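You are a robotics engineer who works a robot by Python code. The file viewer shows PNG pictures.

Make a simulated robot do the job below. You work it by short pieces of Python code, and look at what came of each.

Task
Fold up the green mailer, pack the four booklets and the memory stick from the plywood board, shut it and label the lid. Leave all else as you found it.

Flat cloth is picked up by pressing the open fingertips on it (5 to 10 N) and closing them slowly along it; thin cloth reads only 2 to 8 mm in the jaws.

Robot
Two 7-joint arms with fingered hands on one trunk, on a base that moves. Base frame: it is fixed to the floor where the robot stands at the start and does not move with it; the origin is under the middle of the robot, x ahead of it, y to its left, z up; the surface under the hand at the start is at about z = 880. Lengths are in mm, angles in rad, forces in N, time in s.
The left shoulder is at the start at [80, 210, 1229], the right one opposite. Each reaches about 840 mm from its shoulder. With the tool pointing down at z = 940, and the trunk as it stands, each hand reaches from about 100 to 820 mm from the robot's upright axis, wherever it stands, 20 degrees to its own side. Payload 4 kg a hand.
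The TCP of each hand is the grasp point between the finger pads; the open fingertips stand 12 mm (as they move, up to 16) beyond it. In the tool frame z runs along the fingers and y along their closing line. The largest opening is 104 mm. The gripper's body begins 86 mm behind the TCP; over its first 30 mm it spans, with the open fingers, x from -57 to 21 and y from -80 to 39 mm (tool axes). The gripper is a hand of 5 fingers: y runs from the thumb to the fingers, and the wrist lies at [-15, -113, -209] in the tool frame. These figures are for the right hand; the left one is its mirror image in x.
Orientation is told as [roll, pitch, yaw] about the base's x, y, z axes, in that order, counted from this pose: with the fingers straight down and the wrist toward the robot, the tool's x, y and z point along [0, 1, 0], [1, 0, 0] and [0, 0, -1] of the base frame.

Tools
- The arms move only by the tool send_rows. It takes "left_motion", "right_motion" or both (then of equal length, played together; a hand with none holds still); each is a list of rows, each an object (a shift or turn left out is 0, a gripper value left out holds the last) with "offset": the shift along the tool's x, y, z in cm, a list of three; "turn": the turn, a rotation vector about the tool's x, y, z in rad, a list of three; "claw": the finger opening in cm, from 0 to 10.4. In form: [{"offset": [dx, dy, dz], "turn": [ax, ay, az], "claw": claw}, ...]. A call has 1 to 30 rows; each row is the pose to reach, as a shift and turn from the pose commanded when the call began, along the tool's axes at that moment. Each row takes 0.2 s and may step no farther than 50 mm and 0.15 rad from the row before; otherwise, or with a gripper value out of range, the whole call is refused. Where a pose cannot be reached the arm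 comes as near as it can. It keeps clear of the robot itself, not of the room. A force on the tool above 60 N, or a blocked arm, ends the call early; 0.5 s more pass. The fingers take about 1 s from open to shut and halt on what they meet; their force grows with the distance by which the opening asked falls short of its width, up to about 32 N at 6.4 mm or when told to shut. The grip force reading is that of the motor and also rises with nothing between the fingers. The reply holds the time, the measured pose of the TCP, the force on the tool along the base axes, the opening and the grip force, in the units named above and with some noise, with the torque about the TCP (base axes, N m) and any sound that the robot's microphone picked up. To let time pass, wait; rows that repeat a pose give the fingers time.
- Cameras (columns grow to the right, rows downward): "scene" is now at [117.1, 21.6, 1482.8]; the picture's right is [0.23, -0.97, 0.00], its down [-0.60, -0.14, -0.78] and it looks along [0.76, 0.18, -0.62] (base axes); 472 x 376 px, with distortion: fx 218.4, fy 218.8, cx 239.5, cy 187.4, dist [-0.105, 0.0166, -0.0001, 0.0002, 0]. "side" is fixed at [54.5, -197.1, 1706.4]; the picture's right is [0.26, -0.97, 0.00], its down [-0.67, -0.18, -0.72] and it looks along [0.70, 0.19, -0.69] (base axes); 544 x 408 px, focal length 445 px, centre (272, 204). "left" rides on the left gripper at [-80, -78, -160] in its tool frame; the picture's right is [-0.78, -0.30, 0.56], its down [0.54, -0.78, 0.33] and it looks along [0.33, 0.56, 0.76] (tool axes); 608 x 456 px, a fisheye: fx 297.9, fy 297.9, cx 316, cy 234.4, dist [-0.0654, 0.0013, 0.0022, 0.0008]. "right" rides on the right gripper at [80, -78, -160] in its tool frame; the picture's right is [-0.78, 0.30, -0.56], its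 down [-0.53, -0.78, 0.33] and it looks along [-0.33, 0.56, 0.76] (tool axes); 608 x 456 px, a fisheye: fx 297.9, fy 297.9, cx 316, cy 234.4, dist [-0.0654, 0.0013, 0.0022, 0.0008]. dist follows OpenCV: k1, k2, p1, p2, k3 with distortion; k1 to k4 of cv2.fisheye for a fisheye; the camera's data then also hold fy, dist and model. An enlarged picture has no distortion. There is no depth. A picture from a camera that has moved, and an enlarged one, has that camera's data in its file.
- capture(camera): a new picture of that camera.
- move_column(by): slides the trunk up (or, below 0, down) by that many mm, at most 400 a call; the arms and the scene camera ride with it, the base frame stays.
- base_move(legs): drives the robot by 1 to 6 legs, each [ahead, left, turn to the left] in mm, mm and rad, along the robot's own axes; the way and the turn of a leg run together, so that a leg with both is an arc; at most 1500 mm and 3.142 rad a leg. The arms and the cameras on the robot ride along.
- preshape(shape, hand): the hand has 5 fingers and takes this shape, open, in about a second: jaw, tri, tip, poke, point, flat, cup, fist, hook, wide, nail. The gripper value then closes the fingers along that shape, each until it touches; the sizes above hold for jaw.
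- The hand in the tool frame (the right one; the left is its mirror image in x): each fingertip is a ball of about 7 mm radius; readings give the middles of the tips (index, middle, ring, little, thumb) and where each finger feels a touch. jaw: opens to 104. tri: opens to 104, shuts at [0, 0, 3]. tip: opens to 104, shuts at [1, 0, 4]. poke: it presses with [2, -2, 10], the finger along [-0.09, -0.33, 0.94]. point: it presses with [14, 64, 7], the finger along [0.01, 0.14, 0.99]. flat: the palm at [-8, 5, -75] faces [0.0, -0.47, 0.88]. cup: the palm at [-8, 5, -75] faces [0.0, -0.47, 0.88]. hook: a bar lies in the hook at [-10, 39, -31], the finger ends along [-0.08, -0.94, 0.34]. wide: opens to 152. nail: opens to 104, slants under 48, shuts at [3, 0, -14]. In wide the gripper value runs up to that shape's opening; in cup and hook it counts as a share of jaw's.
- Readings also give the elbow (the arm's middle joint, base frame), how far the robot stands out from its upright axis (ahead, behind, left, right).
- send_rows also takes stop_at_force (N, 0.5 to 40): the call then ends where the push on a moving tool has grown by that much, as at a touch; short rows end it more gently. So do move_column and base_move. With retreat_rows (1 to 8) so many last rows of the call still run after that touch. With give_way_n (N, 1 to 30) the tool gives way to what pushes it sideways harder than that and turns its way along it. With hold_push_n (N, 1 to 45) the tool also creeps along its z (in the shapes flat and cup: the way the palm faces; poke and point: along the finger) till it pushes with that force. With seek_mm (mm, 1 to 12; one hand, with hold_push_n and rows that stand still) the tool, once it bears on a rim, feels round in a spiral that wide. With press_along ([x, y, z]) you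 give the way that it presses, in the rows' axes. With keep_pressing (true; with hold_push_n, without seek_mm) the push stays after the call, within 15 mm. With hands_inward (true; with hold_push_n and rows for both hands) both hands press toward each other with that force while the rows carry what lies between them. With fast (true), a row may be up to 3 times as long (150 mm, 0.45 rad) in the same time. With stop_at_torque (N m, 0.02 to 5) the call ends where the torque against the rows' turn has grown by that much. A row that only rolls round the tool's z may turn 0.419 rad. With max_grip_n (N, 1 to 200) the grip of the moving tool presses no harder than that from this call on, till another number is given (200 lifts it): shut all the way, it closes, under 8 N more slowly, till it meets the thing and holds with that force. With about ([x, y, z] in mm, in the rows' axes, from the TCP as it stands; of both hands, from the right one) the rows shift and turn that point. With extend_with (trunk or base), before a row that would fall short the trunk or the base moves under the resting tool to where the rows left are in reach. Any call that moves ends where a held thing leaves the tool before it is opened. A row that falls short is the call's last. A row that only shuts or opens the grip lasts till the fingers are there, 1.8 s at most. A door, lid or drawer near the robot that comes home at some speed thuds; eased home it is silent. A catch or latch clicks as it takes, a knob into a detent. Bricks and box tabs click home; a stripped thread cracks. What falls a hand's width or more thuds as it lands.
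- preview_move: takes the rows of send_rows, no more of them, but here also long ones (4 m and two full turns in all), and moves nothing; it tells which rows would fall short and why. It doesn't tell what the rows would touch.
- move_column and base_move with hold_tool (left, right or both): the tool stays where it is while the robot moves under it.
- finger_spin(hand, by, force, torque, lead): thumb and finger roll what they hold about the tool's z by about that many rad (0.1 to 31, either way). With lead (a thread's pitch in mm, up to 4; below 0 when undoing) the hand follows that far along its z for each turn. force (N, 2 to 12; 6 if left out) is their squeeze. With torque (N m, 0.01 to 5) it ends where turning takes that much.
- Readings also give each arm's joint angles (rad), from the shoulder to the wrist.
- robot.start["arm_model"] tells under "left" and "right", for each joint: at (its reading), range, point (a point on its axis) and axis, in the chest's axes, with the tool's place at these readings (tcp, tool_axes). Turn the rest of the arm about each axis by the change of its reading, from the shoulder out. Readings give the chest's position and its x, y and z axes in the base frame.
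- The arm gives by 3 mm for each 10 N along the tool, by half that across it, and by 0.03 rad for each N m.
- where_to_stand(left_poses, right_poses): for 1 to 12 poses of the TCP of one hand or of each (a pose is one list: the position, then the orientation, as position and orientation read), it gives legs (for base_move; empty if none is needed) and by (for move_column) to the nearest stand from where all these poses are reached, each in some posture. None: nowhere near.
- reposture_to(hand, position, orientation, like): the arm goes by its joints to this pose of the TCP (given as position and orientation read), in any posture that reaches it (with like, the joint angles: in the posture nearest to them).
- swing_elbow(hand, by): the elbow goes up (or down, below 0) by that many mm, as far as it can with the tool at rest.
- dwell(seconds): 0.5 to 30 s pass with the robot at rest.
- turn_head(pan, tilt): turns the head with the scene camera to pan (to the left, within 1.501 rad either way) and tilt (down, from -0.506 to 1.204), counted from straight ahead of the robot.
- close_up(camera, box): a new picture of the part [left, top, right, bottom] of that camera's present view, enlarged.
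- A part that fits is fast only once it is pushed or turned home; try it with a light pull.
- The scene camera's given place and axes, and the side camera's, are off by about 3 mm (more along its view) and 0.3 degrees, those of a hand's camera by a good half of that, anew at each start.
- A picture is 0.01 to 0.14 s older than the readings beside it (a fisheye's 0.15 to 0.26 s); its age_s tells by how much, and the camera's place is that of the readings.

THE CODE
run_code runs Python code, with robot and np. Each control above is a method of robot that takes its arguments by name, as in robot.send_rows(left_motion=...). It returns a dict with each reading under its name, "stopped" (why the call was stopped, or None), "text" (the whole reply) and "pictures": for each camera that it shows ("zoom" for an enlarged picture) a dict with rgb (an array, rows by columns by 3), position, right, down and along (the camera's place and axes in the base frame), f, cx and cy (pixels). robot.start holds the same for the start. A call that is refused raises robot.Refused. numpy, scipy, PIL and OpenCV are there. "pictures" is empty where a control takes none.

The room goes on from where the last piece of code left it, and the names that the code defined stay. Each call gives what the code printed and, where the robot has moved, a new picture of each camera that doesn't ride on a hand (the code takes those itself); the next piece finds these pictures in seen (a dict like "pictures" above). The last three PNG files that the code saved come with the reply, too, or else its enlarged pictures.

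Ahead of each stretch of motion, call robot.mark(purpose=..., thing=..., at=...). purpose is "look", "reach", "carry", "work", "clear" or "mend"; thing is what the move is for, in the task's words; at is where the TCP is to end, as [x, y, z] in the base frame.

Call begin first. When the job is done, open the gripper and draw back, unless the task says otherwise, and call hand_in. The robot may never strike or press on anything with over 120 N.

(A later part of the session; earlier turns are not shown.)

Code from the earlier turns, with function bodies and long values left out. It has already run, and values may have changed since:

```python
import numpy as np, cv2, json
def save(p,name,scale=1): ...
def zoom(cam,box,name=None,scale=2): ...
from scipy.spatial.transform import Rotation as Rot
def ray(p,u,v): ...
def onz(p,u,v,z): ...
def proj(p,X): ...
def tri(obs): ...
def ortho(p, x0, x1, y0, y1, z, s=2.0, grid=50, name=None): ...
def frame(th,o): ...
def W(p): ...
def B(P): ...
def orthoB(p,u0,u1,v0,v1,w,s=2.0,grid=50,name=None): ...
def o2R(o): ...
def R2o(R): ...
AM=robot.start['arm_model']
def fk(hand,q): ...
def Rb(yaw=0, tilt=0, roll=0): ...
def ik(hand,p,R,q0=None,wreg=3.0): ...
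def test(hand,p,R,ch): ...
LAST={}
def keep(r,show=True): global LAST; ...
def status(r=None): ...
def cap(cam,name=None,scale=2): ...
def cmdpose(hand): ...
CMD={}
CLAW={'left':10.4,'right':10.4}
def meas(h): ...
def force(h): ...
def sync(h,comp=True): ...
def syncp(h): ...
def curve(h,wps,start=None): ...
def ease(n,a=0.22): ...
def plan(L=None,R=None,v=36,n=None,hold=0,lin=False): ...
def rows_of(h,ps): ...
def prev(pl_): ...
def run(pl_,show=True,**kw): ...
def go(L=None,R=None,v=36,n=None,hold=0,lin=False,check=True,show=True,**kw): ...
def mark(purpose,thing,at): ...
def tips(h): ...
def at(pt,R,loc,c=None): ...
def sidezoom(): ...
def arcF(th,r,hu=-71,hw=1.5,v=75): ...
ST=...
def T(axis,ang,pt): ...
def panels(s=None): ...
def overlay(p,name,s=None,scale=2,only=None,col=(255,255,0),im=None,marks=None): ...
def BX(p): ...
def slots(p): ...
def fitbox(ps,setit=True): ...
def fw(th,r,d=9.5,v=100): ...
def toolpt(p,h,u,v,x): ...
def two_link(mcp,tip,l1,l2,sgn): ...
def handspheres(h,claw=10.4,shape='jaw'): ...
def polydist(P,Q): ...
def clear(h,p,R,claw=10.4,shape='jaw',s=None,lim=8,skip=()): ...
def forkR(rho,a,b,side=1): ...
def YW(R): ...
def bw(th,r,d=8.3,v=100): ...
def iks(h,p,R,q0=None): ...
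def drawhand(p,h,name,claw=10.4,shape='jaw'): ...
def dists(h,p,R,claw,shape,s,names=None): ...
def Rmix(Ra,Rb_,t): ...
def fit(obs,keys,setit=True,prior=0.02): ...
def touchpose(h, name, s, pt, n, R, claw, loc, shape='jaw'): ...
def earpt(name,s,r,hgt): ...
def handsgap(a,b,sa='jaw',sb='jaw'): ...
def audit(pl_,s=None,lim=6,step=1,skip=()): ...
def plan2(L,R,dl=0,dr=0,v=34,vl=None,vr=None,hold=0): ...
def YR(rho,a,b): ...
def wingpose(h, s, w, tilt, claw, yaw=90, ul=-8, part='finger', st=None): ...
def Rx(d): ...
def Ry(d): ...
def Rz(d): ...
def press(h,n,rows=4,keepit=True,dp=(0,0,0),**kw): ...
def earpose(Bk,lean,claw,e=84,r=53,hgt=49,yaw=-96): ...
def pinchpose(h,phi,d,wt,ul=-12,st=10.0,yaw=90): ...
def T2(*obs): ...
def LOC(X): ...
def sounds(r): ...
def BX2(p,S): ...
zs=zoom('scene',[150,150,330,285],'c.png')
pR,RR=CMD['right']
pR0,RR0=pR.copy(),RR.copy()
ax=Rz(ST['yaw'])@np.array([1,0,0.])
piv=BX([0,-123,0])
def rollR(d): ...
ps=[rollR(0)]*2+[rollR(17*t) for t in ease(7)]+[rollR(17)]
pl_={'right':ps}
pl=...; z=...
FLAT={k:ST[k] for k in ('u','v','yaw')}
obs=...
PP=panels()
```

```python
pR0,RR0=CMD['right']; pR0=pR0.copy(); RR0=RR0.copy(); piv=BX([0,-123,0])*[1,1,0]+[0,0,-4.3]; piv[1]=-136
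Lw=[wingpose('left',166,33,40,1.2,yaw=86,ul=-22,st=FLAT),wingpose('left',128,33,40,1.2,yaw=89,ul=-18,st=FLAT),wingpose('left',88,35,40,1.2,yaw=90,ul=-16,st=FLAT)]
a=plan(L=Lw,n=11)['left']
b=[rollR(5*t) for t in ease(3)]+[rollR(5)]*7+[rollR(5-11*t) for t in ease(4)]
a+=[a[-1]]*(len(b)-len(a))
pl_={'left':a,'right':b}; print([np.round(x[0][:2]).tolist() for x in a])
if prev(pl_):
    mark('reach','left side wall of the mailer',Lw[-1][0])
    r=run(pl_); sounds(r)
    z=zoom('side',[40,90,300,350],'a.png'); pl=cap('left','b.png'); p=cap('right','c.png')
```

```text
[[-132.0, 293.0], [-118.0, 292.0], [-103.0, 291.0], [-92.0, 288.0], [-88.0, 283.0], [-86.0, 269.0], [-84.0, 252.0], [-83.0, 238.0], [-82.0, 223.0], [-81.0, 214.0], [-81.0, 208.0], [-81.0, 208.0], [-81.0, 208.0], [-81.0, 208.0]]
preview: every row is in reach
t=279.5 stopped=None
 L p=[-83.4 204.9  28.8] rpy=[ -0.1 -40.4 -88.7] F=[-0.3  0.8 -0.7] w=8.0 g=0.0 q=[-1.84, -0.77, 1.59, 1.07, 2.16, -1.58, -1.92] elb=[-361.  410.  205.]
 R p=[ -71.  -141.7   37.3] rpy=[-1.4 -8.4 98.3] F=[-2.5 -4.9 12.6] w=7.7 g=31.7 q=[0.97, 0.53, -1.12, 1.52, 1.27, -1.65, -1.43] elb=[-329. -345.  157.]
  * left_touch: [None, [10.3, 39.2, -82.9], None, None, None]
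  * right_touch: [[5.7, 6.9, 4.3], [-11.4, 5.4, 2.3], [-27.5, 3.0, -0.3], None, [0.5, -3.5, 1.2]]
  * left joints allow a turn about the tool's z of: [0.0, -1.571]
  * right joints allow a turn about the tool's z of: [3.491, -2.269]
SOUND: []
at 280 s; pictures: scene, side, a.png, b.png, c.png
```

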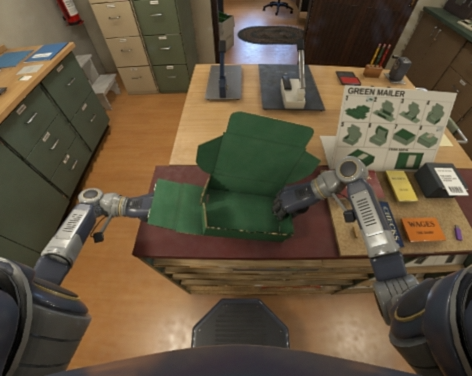

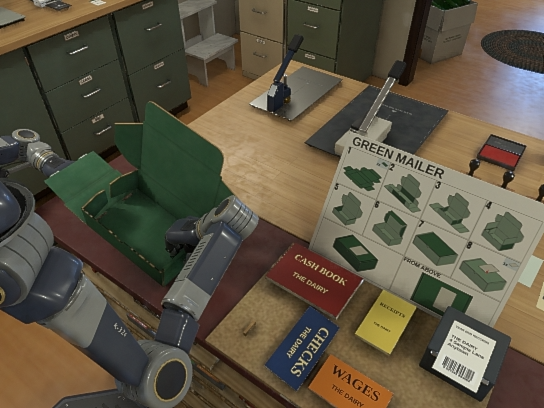

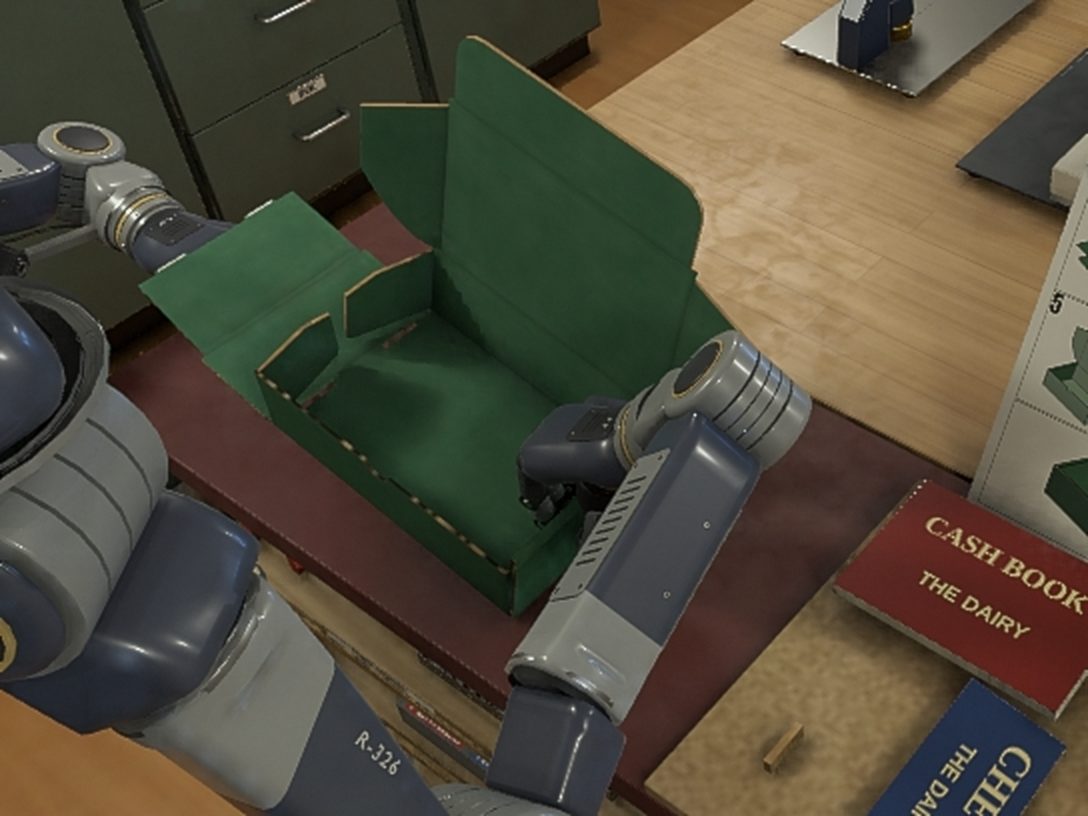

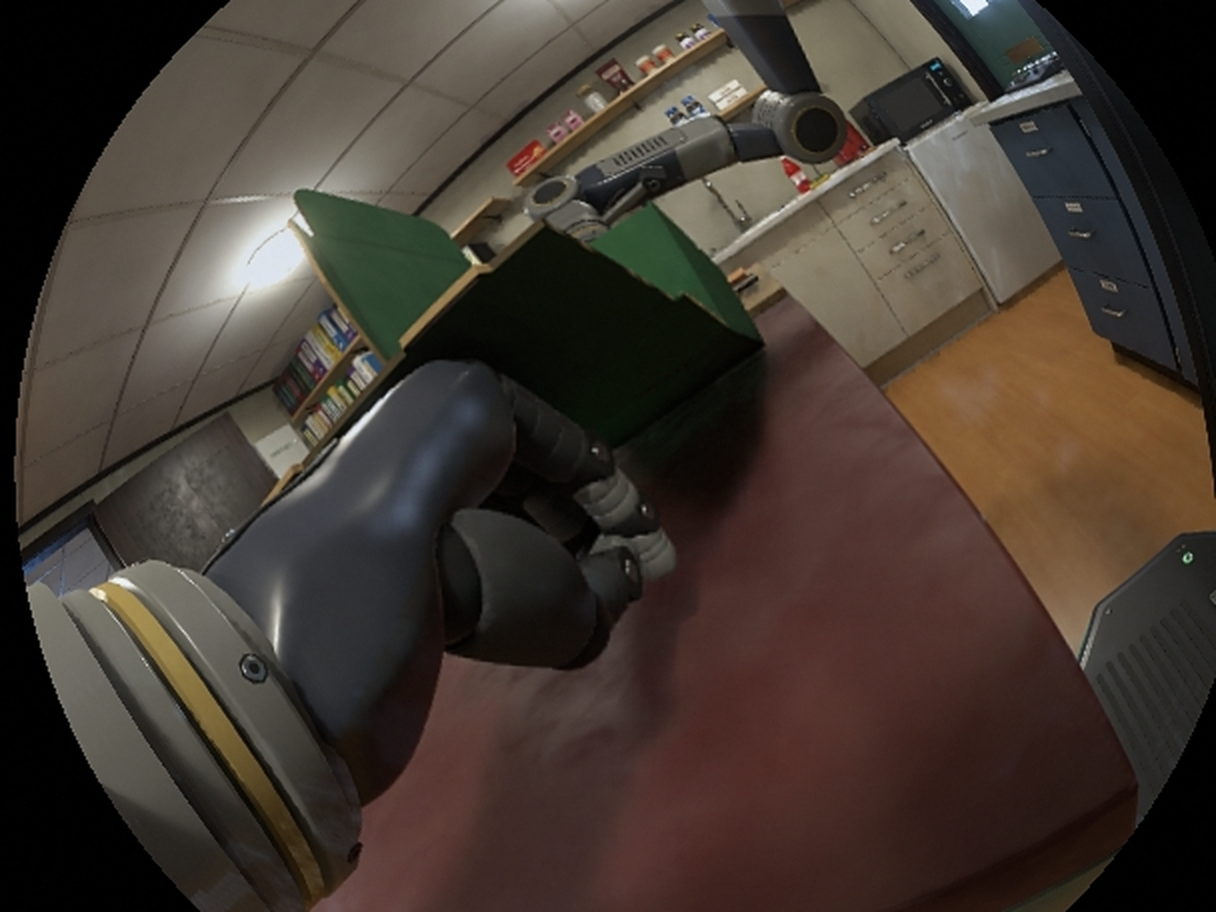

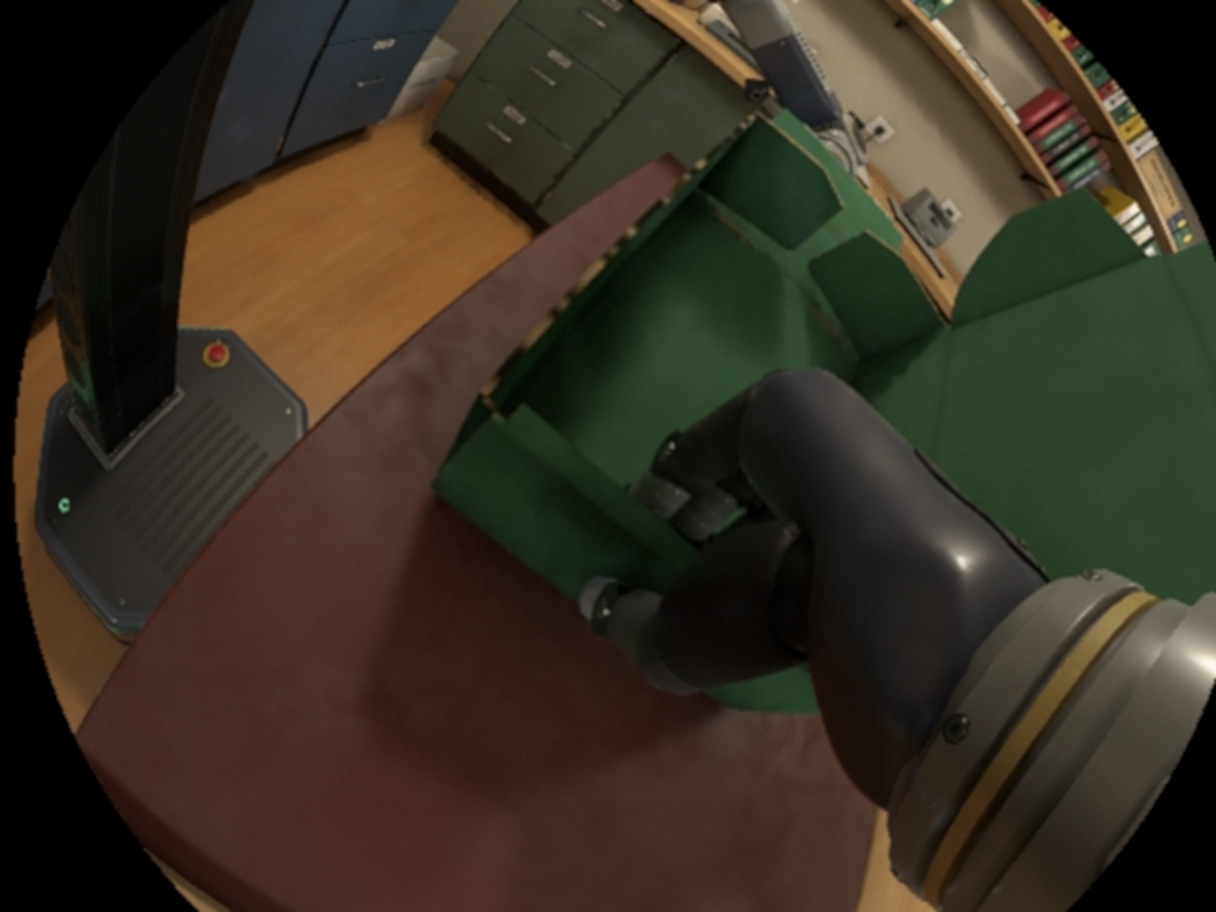

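```python
FLAT=dict(u=-62,v=-13,yaw=1.4)
seq=[(58,44,42,1.4),(26,58,43,2.4),(7,88,45,4.6),(-10,107,47,6),(-27,104,46,6.1),(-39,90,43,5.7)]
wps=[wingpose('left',*a,yaw=90,ul=-14,st=FLAT) for a in seq]
STt=dict(ST); ST.update(FLAT)
wps+=[pinchpose('left',*a) for a in [(125,42,36),(150,44,32),(178,46,28)]]
ST.update(STt)
pl_=plan(L=wps,v=20); print(len(pl_['left'])); prev(pl_)
print(r['text'][-900:])
```

```text
20
preview: left hand would fall short: row 11, 12, 13, 14, 15, 16, 17, 18, 19, 20 (row 11: joint 1 at its end (1 is at the shoulder); short by 4.0 mm and 0.07 rad; another posture of the arm reaches the last pose; with extend_with the robot looks for a place from which the rows are in reach)
ntation: [-0.025, -0.146, 1.35]
right_wrist_force: [-4.1, -3.7, 12.6]
right_moment: [0.07, -0.03, -0.02]
right_width: 7.7
right_gripper_force: 31.7
right_shape: jaw
right_fingertips: [[5.7, 10.8, 2.2], [-12.2, 10.4, 1.8], [-28.3, 9.2, -0.5], [-42.3, 11.3, -13.3], [0.5, -8.0, 2.3]]
right_touch: [[5.7, 6.9, 4.3], [-11.4, 5.4, 2.3], [-27.5, 3.0, -0.3], -, [0.5, -3.5, 1.2]]
right_joint angles: [0.972, 0.529, -1.124, 1.525, 1.272, -1.646, -1.429]
right_elbow: [316.6, 63.8, 1036.9]
left joints allow a turn about the tool's z of: [0.0, -1.571]
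right joints allow a turn about the tool's z of: [3.491, -2.269]
trunk travel left (down, up): [-675.0, 165.0]
robot x, y, heading: [303.8, 431.7, -0.365]
stands out: [478.0, 270.0, 483.0, 404.0]
chest position: [302.4, 431.2, 1301.0]
chest axes: [[0.9351, -0.3544, -0.0006], [0.3544, 0.9351, -0.0002], [0.0006, -0.0001, 1.0]]
head pan, tilt: [0.002, 0.979]
at 280 s; pictures: scene, side
```

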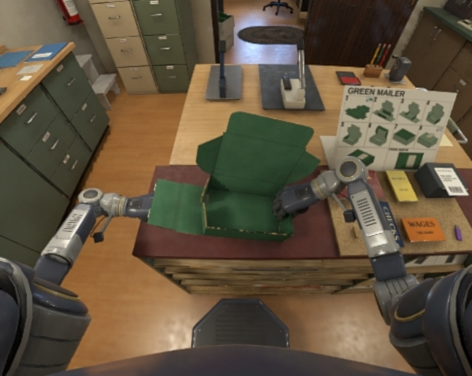

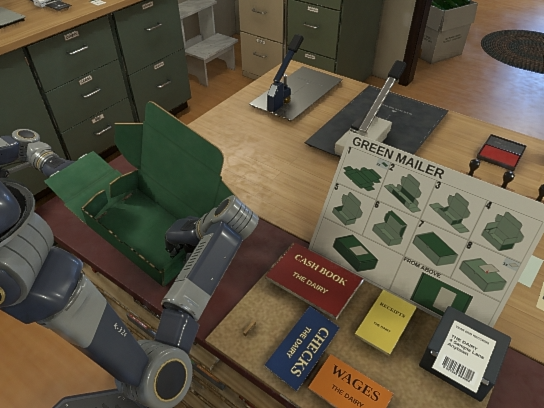

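```python
print(np.round(AM['left']['range'],2).tolist()); print(np.round(AM['left']['axis'],2).tolist(), np.round(AM['left']['at'],2))
q=np.array(LAST['left_joint angles']); ch=B(LAST['chest position'])
for P in [CMD['left']]+wps:
    q,e,ea=ik('left',P[0]-ch,P[1],q,wreg=0.5); _,_,PJ,_=fk('left',q)
    print(np.round(P[0]),f'{e:.1f} {ea:.3f}',np.round(q,2).tolist(),np.round(PJ[3]+ch))
```

```text
[[-1.87, 1.87], [-1.15, 2.16], [-2.57, 2.57], [0.03, 2.57], [-2.86, 2.86], [-2.01, 2.01], [-3.0, 3.0]]
[[-0.0, -0.0, 1.0], [0.71, -0.7, 0.0], [-0.2, -0.2, 0.96], [0.6, -0.8, -0.04], [-0.43, -0.28, -0.86], [0.25, -0.95, 0.19], [-0.6, -0.0, 0.8]] [ 0.8  0.3 -0.1  2.3  0.5 -2.  -0.3]
[-81. 208.  30.] 0.0 0.000 [-1.85, -0.77, 1.6, 1.04, 2.16, -1.59, -1.93] [-357.  409.  207.]
[-81. 179.  38.] 0.0 0.000 [-1.85, -0.73, 1.59, 1.11, 2.16, -1.54, -1.89] [-361.  401.  199.]
[-80. 151.  48.] 0.0 0.000 [-1.85, -0.71, 1.58, 1.19, 2.16, -1.49, -1.84] [-362.  395.  193.]
[-80. 139.  70.] 0.0 0.000 [-1.83, -0.7, 1.58, 1.25, 2.18, -1.47, -1.79] [-365.  394.  192.]
[-79. 126.  83.] 0.0 0.000 [-1.84, -0.69, 1.59, 1.28, 2.19, -1.46, -1.77] [-365.  391.  190.]
[-79. 110.  80.] 0.0 0.000 [-1.85, -0.67, 1.57, 1.31, 2.17, -1.41, -1.75] [-363.  387.  187.]
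[-79.  98.  69.] 0.0 0.000 [-1.87, -0.65, 1.57, 1.34, 2.1, -1.36, -1.72] [-362.  382.  183.]
[-77.  92.  52.] 3.9 0.023 [-1.87, -0.65, 1.57, 1.52, 1.76, -1.27, -1.48] [-362.  381.  182.]
[-77.  95.  41.] 8.2 0.048 [-1.87, -0.62, 1.57, 1.62, 1.52, -1.27, -1.33] [-364.  376.  178.]
[-77. 104.  32.] 12.9 0.076 [-1.87, -0.59, 1.57, 1.7, 1.3, -1.31, -1.21] [-366.  368.  173.]
at 280 s; pictures: none, as the robot has not moved
```

```python
def leaned(P,lean,loc=(0,0,0)):
    Q=Rz(ST['yaw'])@Ry(lean)@Rz(-ST['yaw']); c=P[0]+P[1]@np.array(loc,float)
    return (c+Q@(P[0]-c),Q@P[1],P[2])
STt=dict(ST); ST.update(FLAT)
for lean in (-6,-10,-14):
    wps=[leaned(wingpose('left',*a,yaw=90,ul=u_,st=FLAT),lean*f) for a,u_,f in zip(seq,(-14,-12,-9,-6,-3,0),(0,0,0.2,0.4,0.6,0.8))]
    wps+=[leaned(pinchpose('left',*a,ul=0),lean) for a in [(125,42,34),(150,44,28)]]
    wps+=[leaned(wingpose('left',9.5,24,8,0.7,yaw=90,ul=0,part='thumb',st=FLAT),lean)]
    pl_=plan(L=wps,v=20); prev(pl_)
    q=np.array(LAST['left_joint angles'])
    for P in wps: q,e,ea=ik('left',P[0]-ch,P[1],q,wreg=0.5)
    PSr=at(BX([-67,116,80]),Rz(ST['yaw'])@Rb(5,33),(0.7,2.2,0.2),0)
    print(lean,round(e,1),np.round(q,2),'gap',round(handsgap(wps[-1],PSr)))
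ST.update(STt)
```

```text
preview: left hand would fall short: row 9, 10, 11, 12, 13, 14, 15, 16, 17, 18, 19, 20 (row 9: joint 1 at its end (1 is at the shoulder); short by 18.0 mm and 0.07 rad; another posture of the arm reaches the last pose; with extend_with the robot looks for a place from which the rows are in reach)
-6 8.0 [-1.9 -0.6  1.6  1.7  1.3 -1.2 -1.3] gap 16
preview: left hand would fall short: row 9, 17, 18, 19, 20 (row 9: joint 1 at its end (1 is at the shoulder); short by 8.0 mm and 0.035 rad; another posture of the arm reaches the last pose; with extend_with the robot looks for a place from which the rows are in reach)
-10 2.9 [-1.9 -0.6  1.6  1.7  1.3 -1.2 -1.3] gap 11
preview: every row is in reach
-14 0.0 [-1.9 -0.8  1.4  1.7  1.4 -1.  -1.3] gap 5
at 280 s; pictures: scene, side
```

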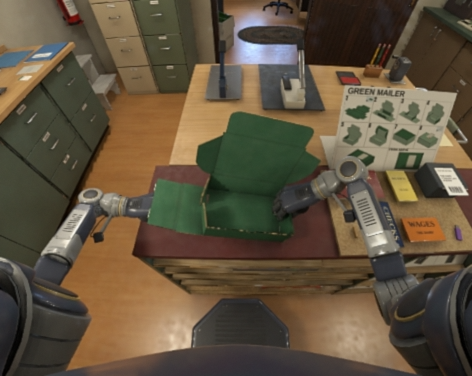

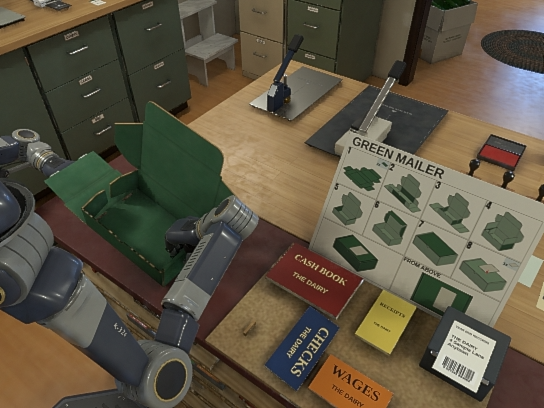

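```python
STt=dict(ST); ST.update(FLAT)
wps=[wingpose('left',*a,yaw=90,ul=u_,st=FLAT) for a,u_ in zip(seq,(-14,-13,-12,-11,-10,-10))]
wps+=[pinchpose('left',*a,ul=-8) for a in [(125,42,34),(150,44,28)]]+[wingpose('left',9.5,24,6,0.7,yaw=90,ul=-8,part='thumb',st=FLAT)]
PSr=at(BX([-67,116,80]),Rz(ST['yaw'])@Rb(5,33),(0.7,2.2,0.2),0)
ST.update(STt)
for dv in (-80,-120):
    q=np.array(LAST['left_joint angles']); out=[]
    for k in range(1,5): q,e,ea=ik('left',CMD['left'][0]-ch-[0,dv*k/4,0],CMD['left'][1],q,wreg=0.5)
    print(dv,'now',round(e,1),np.round(q,2).tolist())
    for P in wps:
        q,e,ea=ik('left',P[0]-ch-[0,dv,0],P[1],q,wreg=0.5); out.append((round(e,1),round(q[0],2),round(q[2],2),round(q[5],2)))
    print([tuple(float(x) for x in o) for o in out])
    q=np.array(LAST['right_joint angles'])
    for P in [CMD['right'],(BX([-8,-45,14]),Rb(90,0)),(BX([-8,-45,14]),Rb(60,5)),(BX([-40,40,110]),Rb(30,20)),PSr]:
        q,e,ea=ik('right',P[0]-ch-[0,dv,0],P[1],q,wreg=0.5); _,_,PJ,_=fk('right',q); print('   R',round(e,1),np.round(q,2).tolist(),np.round(PJ[3]+ch+[0,dv,0]))
```

```text
-80 now 3.9 [-1.87, -0.91, 1.57, 0.82, 2.28, -1.73, -2.07]
[(1.2, -1.87, 1.57, -1.7), (0.0, -1.86, 1.56, -1.64), (0.0, -1.84, 1.57, -1.63), (0.0, -1.84, 1.58, -1.62), (0.0, -1.84, 1.56, -1.56), (0.0, -1.84, 1.54, -1.5), (0.0, -1.84, 1.47, -1.32), (0.0, -1.86, 1.42, -1.24), (1.9, -1.87, 1.57, -1.34)]
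   R 0.0 [0.75, 0.52, -1.14, 1.51, 1.22, -1.47, -1.28] [-304. -408.  157.]
   R 0.0 [0.43, 0.56, -1.15, 1.49, 1.0, -1.28, -0.87] [-265. -378.  163.]
   R 0.0 [0.56, 0.2, -1.1, 1.71, 0.53, -1.14, -0.51] [-361. -341.  126.]
   R 0.0 [0.09, 0.17, -1.18, 1.94, -0.39, -1.17, 0.62] [-354. -320.  124.]
   R 0.0 [-0.66, 0.5, -1.12, 1.41, -0.78, -1.66, 1.53] [-277. -229.  154.]
-120 now 8.8 [-1.87, -0.95, 1.57, 0.72, 2.3, -1.79, -2.13]
[(5.1, -1.87, 1.57, -1.77), (1.9, -1.87, 1.57, -1.73), (0.0, -1.86, 1.58, -1.73), (0.0, -1.85, 1.59, -1.71), (0.0, -1.85, 1.57, -1.66), (0.0, -1.84, 1.55, -1.59), (0.0, -1.82, 1.48, -1.4), (0.0, -1.83, 1.44, -1.32), (0.0, -1.86, 1.37, -1.19)]
   R 0.0 [0.62, 0.54, -1.14, 1.5, 1.2, -1.39, -1.2] [-288. -438.  159.]
   R 0.0 [0.28, 0.61, -1.14, 1.42, 0.99, -1.21, -0.78] [-243. -401.  170.]
   R 0.0 [0.37, 0.29, -1.08, 1.64, 0.49, -1.08, -0.33] [-330. -382.  131.]
   R 0.0 [-0.16, 0.33, -1.07, 1.82, -0.38, -1.25, 0.79] [-306. -341.  134.]
   R 0.0 [-0.82, 0.61, -1.04, 1.24, -0.7, -1.66, 1.59] [-271. -229.  170.]
at 280 s; pictures: none, as the robot has not moved
```

```python
STt=dict(ST); ST.update(FLAT); ST.update(roll=0,w=0,sL=0)
def leftpath(lean,ulf):
    uls=np.linspace(-14,ulf,7)
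    w_=[leaned(wingpose('left',*a,yaw=90,ul=u_),lean*f) for a,u_,f in zip(seq,uls,(0,0.1,0.35,0.55,0.75,0.9))]
    w_+=[leaned(pinchpose('left',*a,ul=ulf),lean) for a in [(125,42,34),(150,44,28)]]
    return w_+[leaned(wingpose('left',9.5,26,8,0.7,yaw=90,ul=ulf,part='thumb'),lean)]
for lean,ulf in [(-14,0),(-16,6),(-18,10),(-20,14)]:
    w_=leftpath(lean,ulf); q=np.array(LAST['left_joint angles']); o=[]
    for P in w_: q,e,ea=ik('left',P[0]-ch,P[1],q,wreg=0.5); o.append((round(float(e),1),round(float(q[2]),2)))
    g=[round(handsgap(w_[-1],at(BX([-68,116,80]),Rz(ST['yaw'])@Rb(y_,t_),(0.7,2.2,0.2),0))) for y_,t_ in [(5,33),(0,38),(0,43)]]
    print(lean,ulf,o,g)
ST.update(STt)
```

```text
-14 0 [(0.0, 1.59), (0.0, 1.58), (0.0, 1.59), (0.0, 1.61), (0.0, 1.59), (0.0, 1.57), (0.0, 1.47), (0.0, 1.42), (0.0, 1.39)] [6, 9, 11]
-16 6 [(0.0, 1.59), (0.0, 1.58), (0.0, 1.6), (0.0, 1.61), (0.0, 1.61), (0.0, 1.58), (0.0, 1.48), (0.0, 1.43), (0.0, 1.38)] [9, 12, 13]
-18 10 [(0.0, 1.59), (0.0, 1.59), (0.0, 1.6), (0.0, 1.62), (0.0, 1.61), (0.0, 1.59), (0.0, 1.49), (0.0, 1.43), (0.0, 1.38)] [10, 13, 14]
-20 14 [(0.0, 1.59), (0.0, 1.59), (0.0, 1.61), (0.0, 1.63), (0.0, 1.62), (0.0, 1.6), (0.0, 1.49), (0.0, 1.43), (0.0, 1.38)] [11, 14, 16]
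at 280 s; pictures: none, as the robot has not moved
```

```python
ST.update(roll=13,w=28,v=-16,sL=10)
pR,RR=meas('right'); RRc=CMD['right'][1]
RF=Rz(1.4)@Rb(65,3)
Rw=[(pR+[0,-9,42],RRc,3.0),(np.array([-70,-135,106.]),Rmix(RRc,RF,0.25),2.4),(np.array([-68,-80,96.]),Rmix(RRc,RF,0.75),0.6),(np.array([-68,-60,42.]),RF,0.3)]
a=[(pR+[0,-2,0],RRc,3.0)]*2+plan(R=Rw,v=26)['right']
pl_={'right':a}; audit(pl_,lim=5)
mark('reach','floor of the mailer',Rw[-1][0])
r=run(pl_); sounds(r)
mark('work','mailer (hold it down)',[-68,-60,14])
r=press('right',14,rows=9); sounds(r)
z=zoom('side',[40,90,300,350],'a.png'); p=cap('right','b.png'); zs=zoom('scene',[150,150,330,285],'c.png')
```

```text
2 gap 289 R[ -71. -145.   40.]: iT:iR=-6 i3:iR=-5 mT:iR=-4 m3:iR=-3 iT:eFR=-2 i3:eFR=-1 rT:iR=-1 r3:iR=-1 iT:sR=1
3 gap 291 R[ -71. -149.   59.]: iT:iR=1 i3:iR=1 mT:iR=3 m3:iR=3 iT:eFR=5
preview: every row is in reach
t=283.2 stopped=None
 L p=[-82.5 205.3  29.7] rpy=[ -0.1 -40.4 -88.7] F=[-0.1 -0.7 -0.7] w=10.8 g=0.0 q=[-1.83, -0.76, 1.59, 1.07, 2.15, -1.58, -1.92] elb=[-361.  410.  205.]
 R p=[-70.7 -60.5  41.3] rpy=[ 0.3 -2.8 66.7] F=[ 0.4 -0.5 -0.2] w=2.5 g=0.0 q=[0.94, 0.3, -1.25, 1.82, 0.77, -1.38, -0.74] elb=[-360. -291.  130.]
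  * right joints allow a turn about the tool's z of: [3.142, -3.142]
SOUND: []
t=285.4 stopped=None
 L p=[-82.6 205.4  29.5] rpy=[ -0.1 -40.4 -88.7] F=[-0.7  0.7 -1.2] w=11.6 g=0.2 q=[-1.84, -0.77, 1.59, 1.07, 2.15, -1.58, -1.92] elb=[-361.  410.  205.]
 R p=[-69.3 -60.2  20.3] rpy=[ 0.2 -3.  66.6] F=[-0.6  0.6  4.4] w=3.4 g=0.0 q=[0.98, 0.24, -1.26, 1.76, 0.74, -1.34, -0.82] elb=[-371. -282.  126.]
  * left_mean force: [0.18, 0.49, -1.25]
  * left_touch: [None, [11.1, 49.7, -31.4], None, None, None]
  * right_mean force: [0.08, 0.33, 4.19]
  * right_still pressing with: 14
  * right_touch: [[10.2, 9.6, 11.7], None, None, None, [3.9, -12.5, 11.7]]
  * right joints allow a turn about the tool's z of: [3.142, -2.967]
SOUND: []
at 286 s; pictures: scene, side, a.png, b.png, c.png
```

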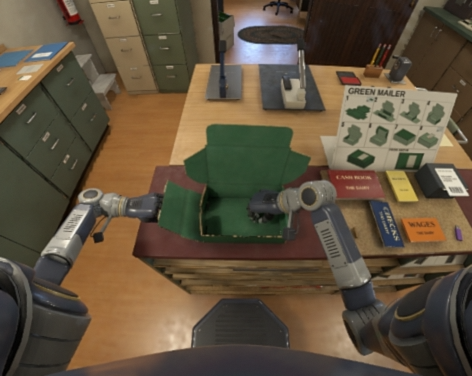

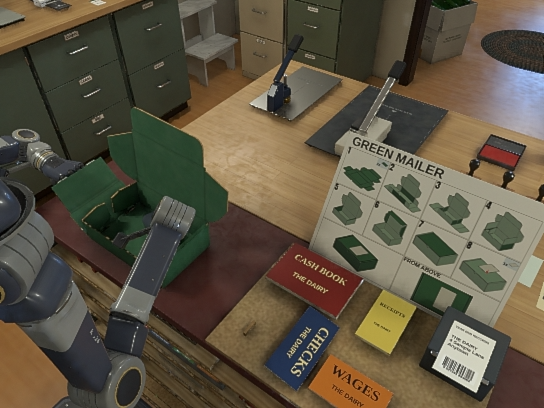

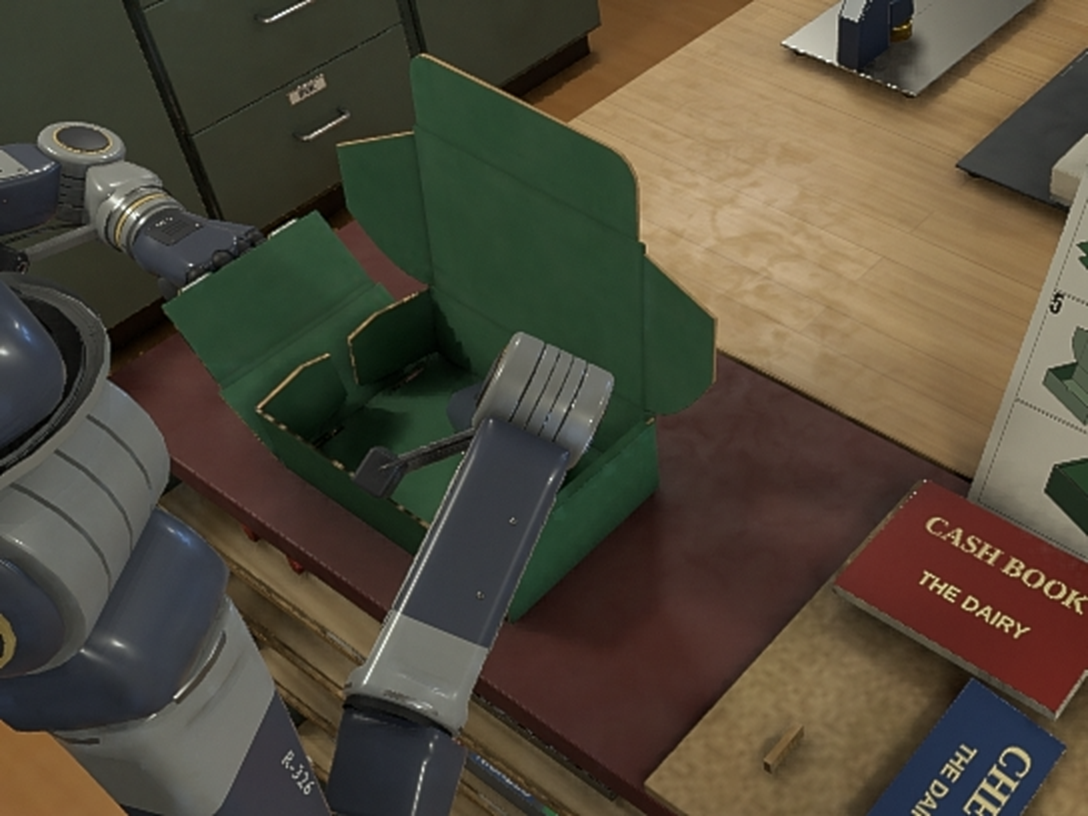

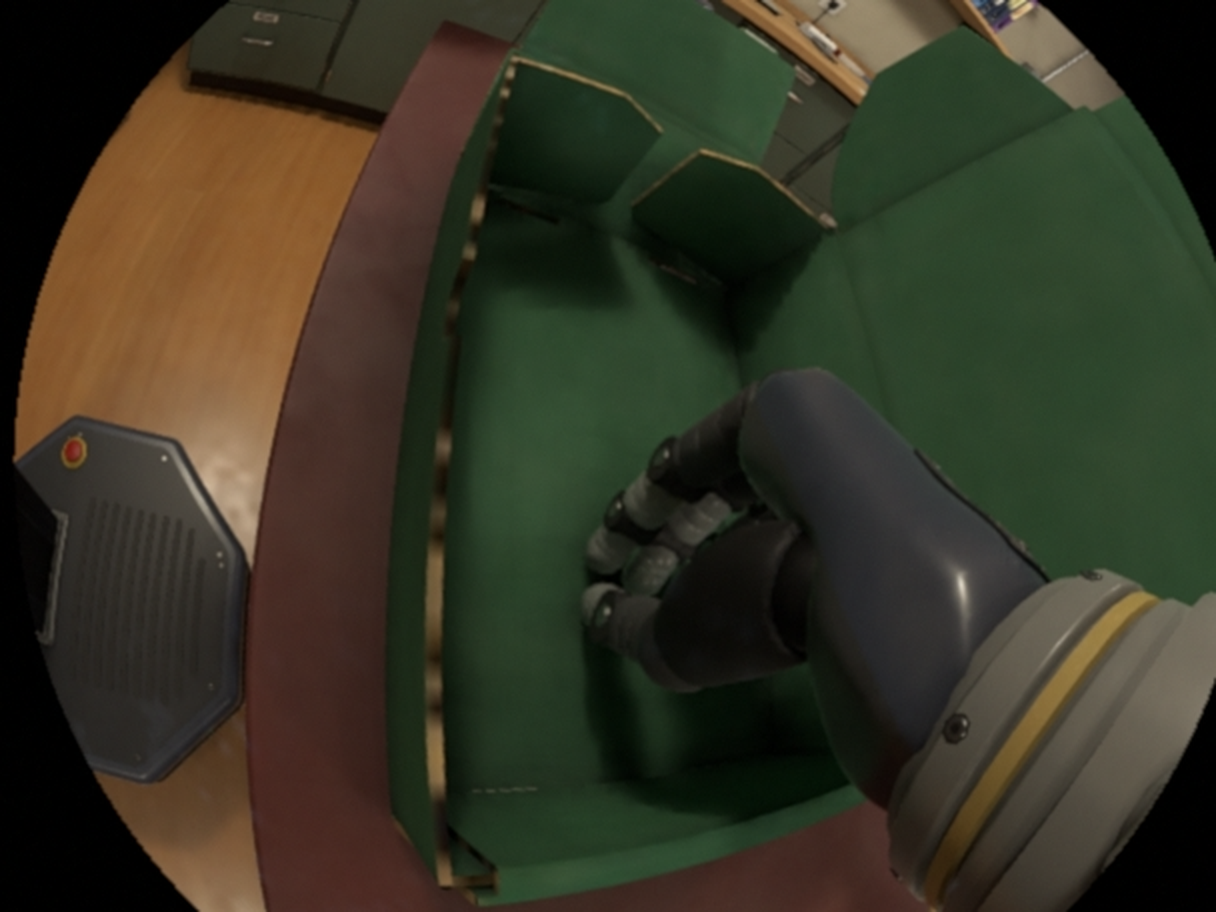

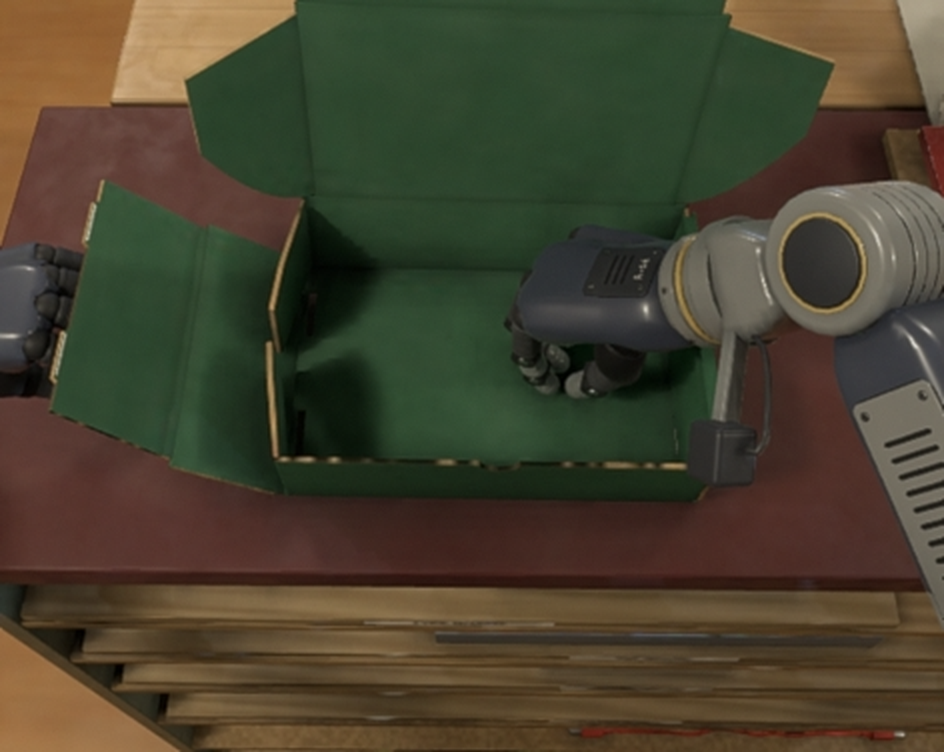

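```python
ST.update(roll=3,w=6,v=-13,sL=35,iL=10,pL=0)
obs=[(zs,'iL',1,51,413),(zs,'iL',10,103,182),(zs,'sL',1,170,463),(zs,'sL',2,210,227),(zs,'F',5,277,459),(zs,'F',6,281,492),(zs,'F',0,701,500),(zs,'B',2,303,199),(zs,'B',1,690,210),(z,'iL',1,162,305),(z,'iL',10,317,211),(z,'F',5,257,408),(z,'F',0,514,622),(z,'B',0,659,488),(z,'B',2,428,289),(p,'F',5,513,60),(p,'F',1,441,884),(p,'F',0,396,820),(p,'B',2,835,230),(p,'eFL',2,661,131),(p,'eBL',2,702,151),(p,'eBL',1,634,206),(p,'eFL',1,606,204)]
fit(obs,['u','v','w','yaw','roll','sL','iL','F','Bk','eFL','eBL'])
overlay(p,'b.png')
```

```text
{'u': -63.4, 'v': -16.9, 'w': 5.0, 'yaw': 0.3, 'roll': 3.4, 'sL': 35.2, 'iL': 9.1, 'F': 84.1, 'Bk': 85.9, 'eFL': 78.7, 'eBL': 71.0} err [1.1 1.9 2.  0.1 0.4 4.2 6.9 1.2 1.8 3.7 3.3 2.7 0.6 2.1 7.6 3.  3.9 2.1 1.6 0.5 3.3 3.6 0.4]
at 286 s; pictures: b.png
```

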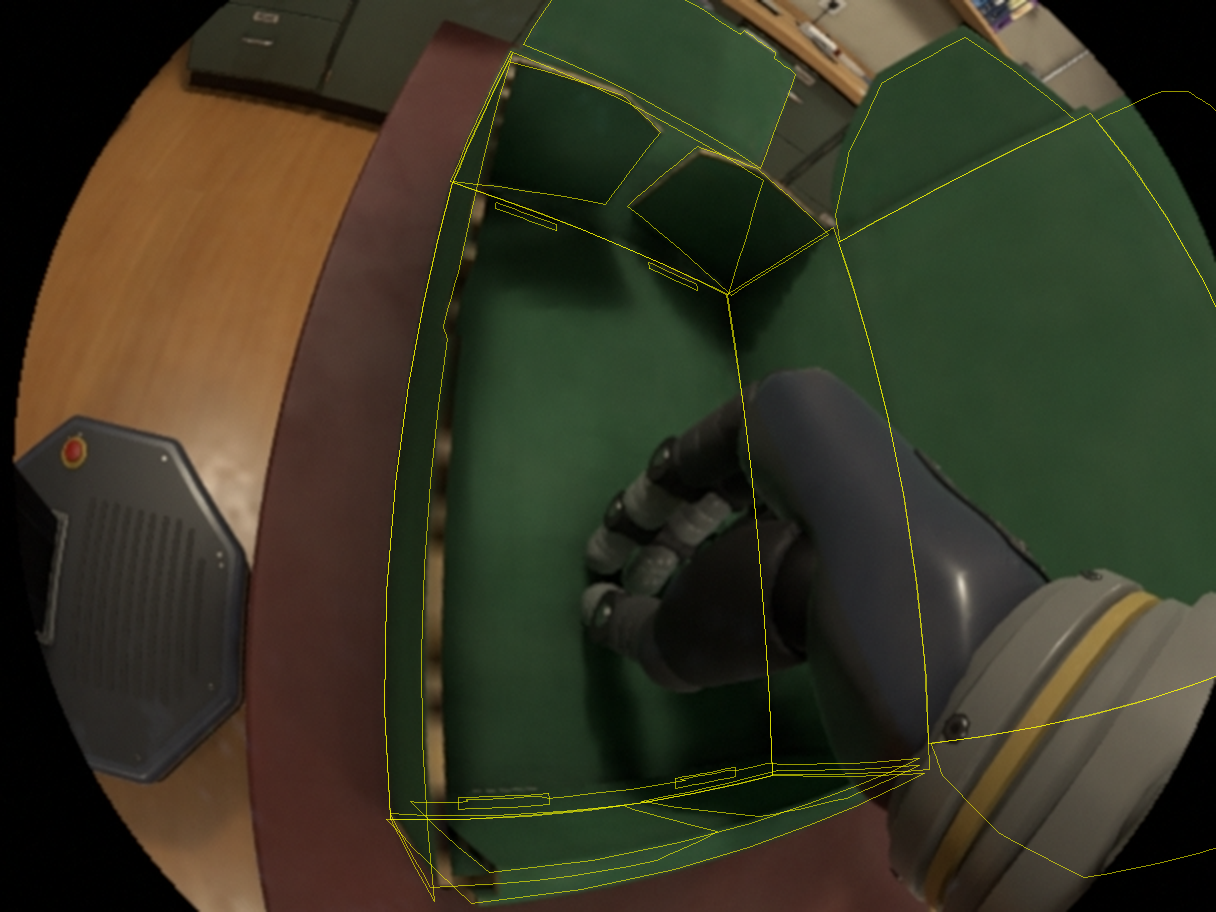

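```python
ST.update(roll=0,w=0,u=-63,v=-16.5,yaw=0.4)
def pinchpose(h,phi,d,wt,ul=-12,st=10.0,yaw=90):
    t=np.radians(phi); hp=np.array([-6.5*np.sin(t/2.4),72.5+6.5*np.cos(t/2.4)])
    f=hp+d*np.array([-np.sin(t),np.cos(t)])+9.3*np.array([np.cos(t),np.sin(t)])
    th=np.array([st,wt]); dv=f-th; tilt=np.degrees(np.arctan2(dv[1],-dv[0]))+2; claw=(np.linalg.norm(dv)-15)/10
    return wingpose(h,st,wt,tilt,claw,yaw=yaw,ul=ul,part='thumb')
seq=[(58,44,42,1.4),(26,58,43,2.4),(7,88,45,4.6),(-10,107,47,6),(-26,104,47,6)]
wps=[leaned(wingpose('left',*a,yaw=90,ul=u_),-16*f) for a,u_,f in zip(seq,(-15,-13,-9,-5,-1),(0,0.1,0.35,0.55,0.75))]
wps+=[leaned(pinchpose('left',76,37,46,ul=3,st=11),-14.5)]
for w_ in wps: print(np.round(w_[0]),round(w_[2],1))
pl_=plan(L=wps,v=15,hold=1); pl_['left']=[(*CMD['left'],CLAW['left'])]*2+pl_['left']; print(len(pl_['left']))
if audit(pl_,lim=4,skip=('sL','iL','eFL','eBL')):
    mark('work','left side wall of the mailer',wps[-1][0])
    r=run(pl_,max_grip_n=200); sounds(r)
    z=zoom('side',[40,90,300,350],'a.png'); p=cap('right','b.png'); zs=zoom('scene',[150,150,330,285],'c.png')
```

```text
[-79. 176.  38.] 1.4
[-77. 148.  48.] 2.4
[-73. 136.  70.] 4.6
[-69. 123.  83.] 6
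[-65. 107.  80.] 6
[-61.  94.  74.] 5.4
15
preview: left hand would fall short: row 13, 14, 15 (row 13: joint 1 at its end (1 is at the shoulder); short by 10.0 mm and 0.035 rad; another posture of the arm reaches the last pose; with extend_with the robot looks for a place from which the rows are in reach)
at 286 s; pictures: scene, side
```

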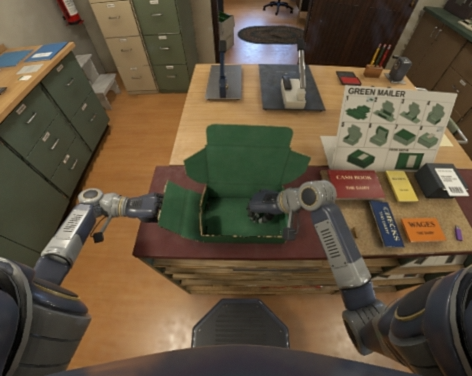

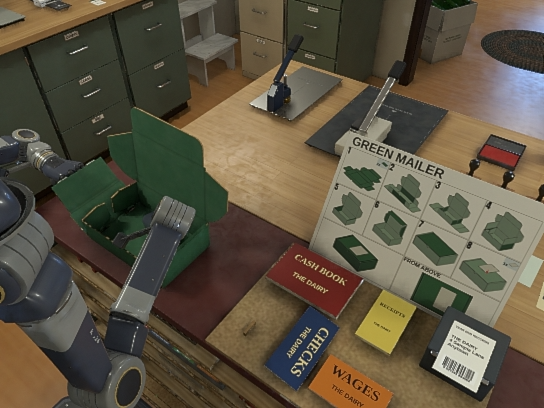

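```python
wps=[leaned(wingpose('left',*a,yaw=y_,ul=u_),-16*f) for a,u_,f,y_ in zip(seq,(-16,-15,-12,-9,-6),(0,0.1,0.3,0.5,0.65),(89,87,85,83,82))]
wps+=[leaned(pinchpose('left',76,37,46,ul=-6,st=11,yaw=82),-12)]
ph3=[leaned(pinchpose('left',100,36,41,ul=-4,yaw=83),-14),leaned(pinchpose('left',125,40,33,ul=0,yaw=86),-16),leaned(pinchpose('left',150,46,26,ul=3,yaw=89),-17),leaned(wingpose('left',9.5,25,8,0.7,yaw=90,ul=4,part='thumb'),-17)]
ok=prev(plan(L=wps+ph3,v=18))
pl_=plan(L=wps,v=15,hold=1); pl_['left']=[(*CMD['left'],CLAW['left'])]*2+pl_['left']; print(len(pl_['left']))
if ok and audit(pl_,lim=4,skip=('sL','iL','eFL','eBL')):
    mark('work','left side wall of the mailer',wps[-1][0])
    r=run(pl_,max_grip_n=200); sounds(r)
    z=zoom('side',[40,90,300,350],'a.png'); p=cap('right','b.png'); zs=zoom('scene',[150,150,330,285],'c.png')
```

```text
preview: every row is in reach
15
preview: every row is in reach
t=290.5 stopped=None
 L p=[-68.9  92.   73.9] rpy=[ 17.7 -48.2 -95. ] F=[0.6 0.9 0.8] w=54.7 g=0.0 q=[-1.7, -0.52, 1.54, 1.39, 2.08, -1.34, -1.94] elb=[-398.  354.  156.]
 R p=[-72.  -62.8  15. ] rpy=[-0.3 -2.9 66.6] F=[-2.9 -2.9 15.8] w=3.7 g=0.1 q=[0.99, 0.22, -1.26, 1.76, 0.72, -1.34, -0.83] elb=[-378. -278.  129.]
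  * right_still pressing with: 14
  * right_touch: [None, None, None, None, [3.3, -11.8, 11.8]]
  * left joints allow a turn about the tool's z of: [0.175, -1.222]
SOUND: []
at 290 s; pictures: scene, side, a.png, b.png, c.png
```

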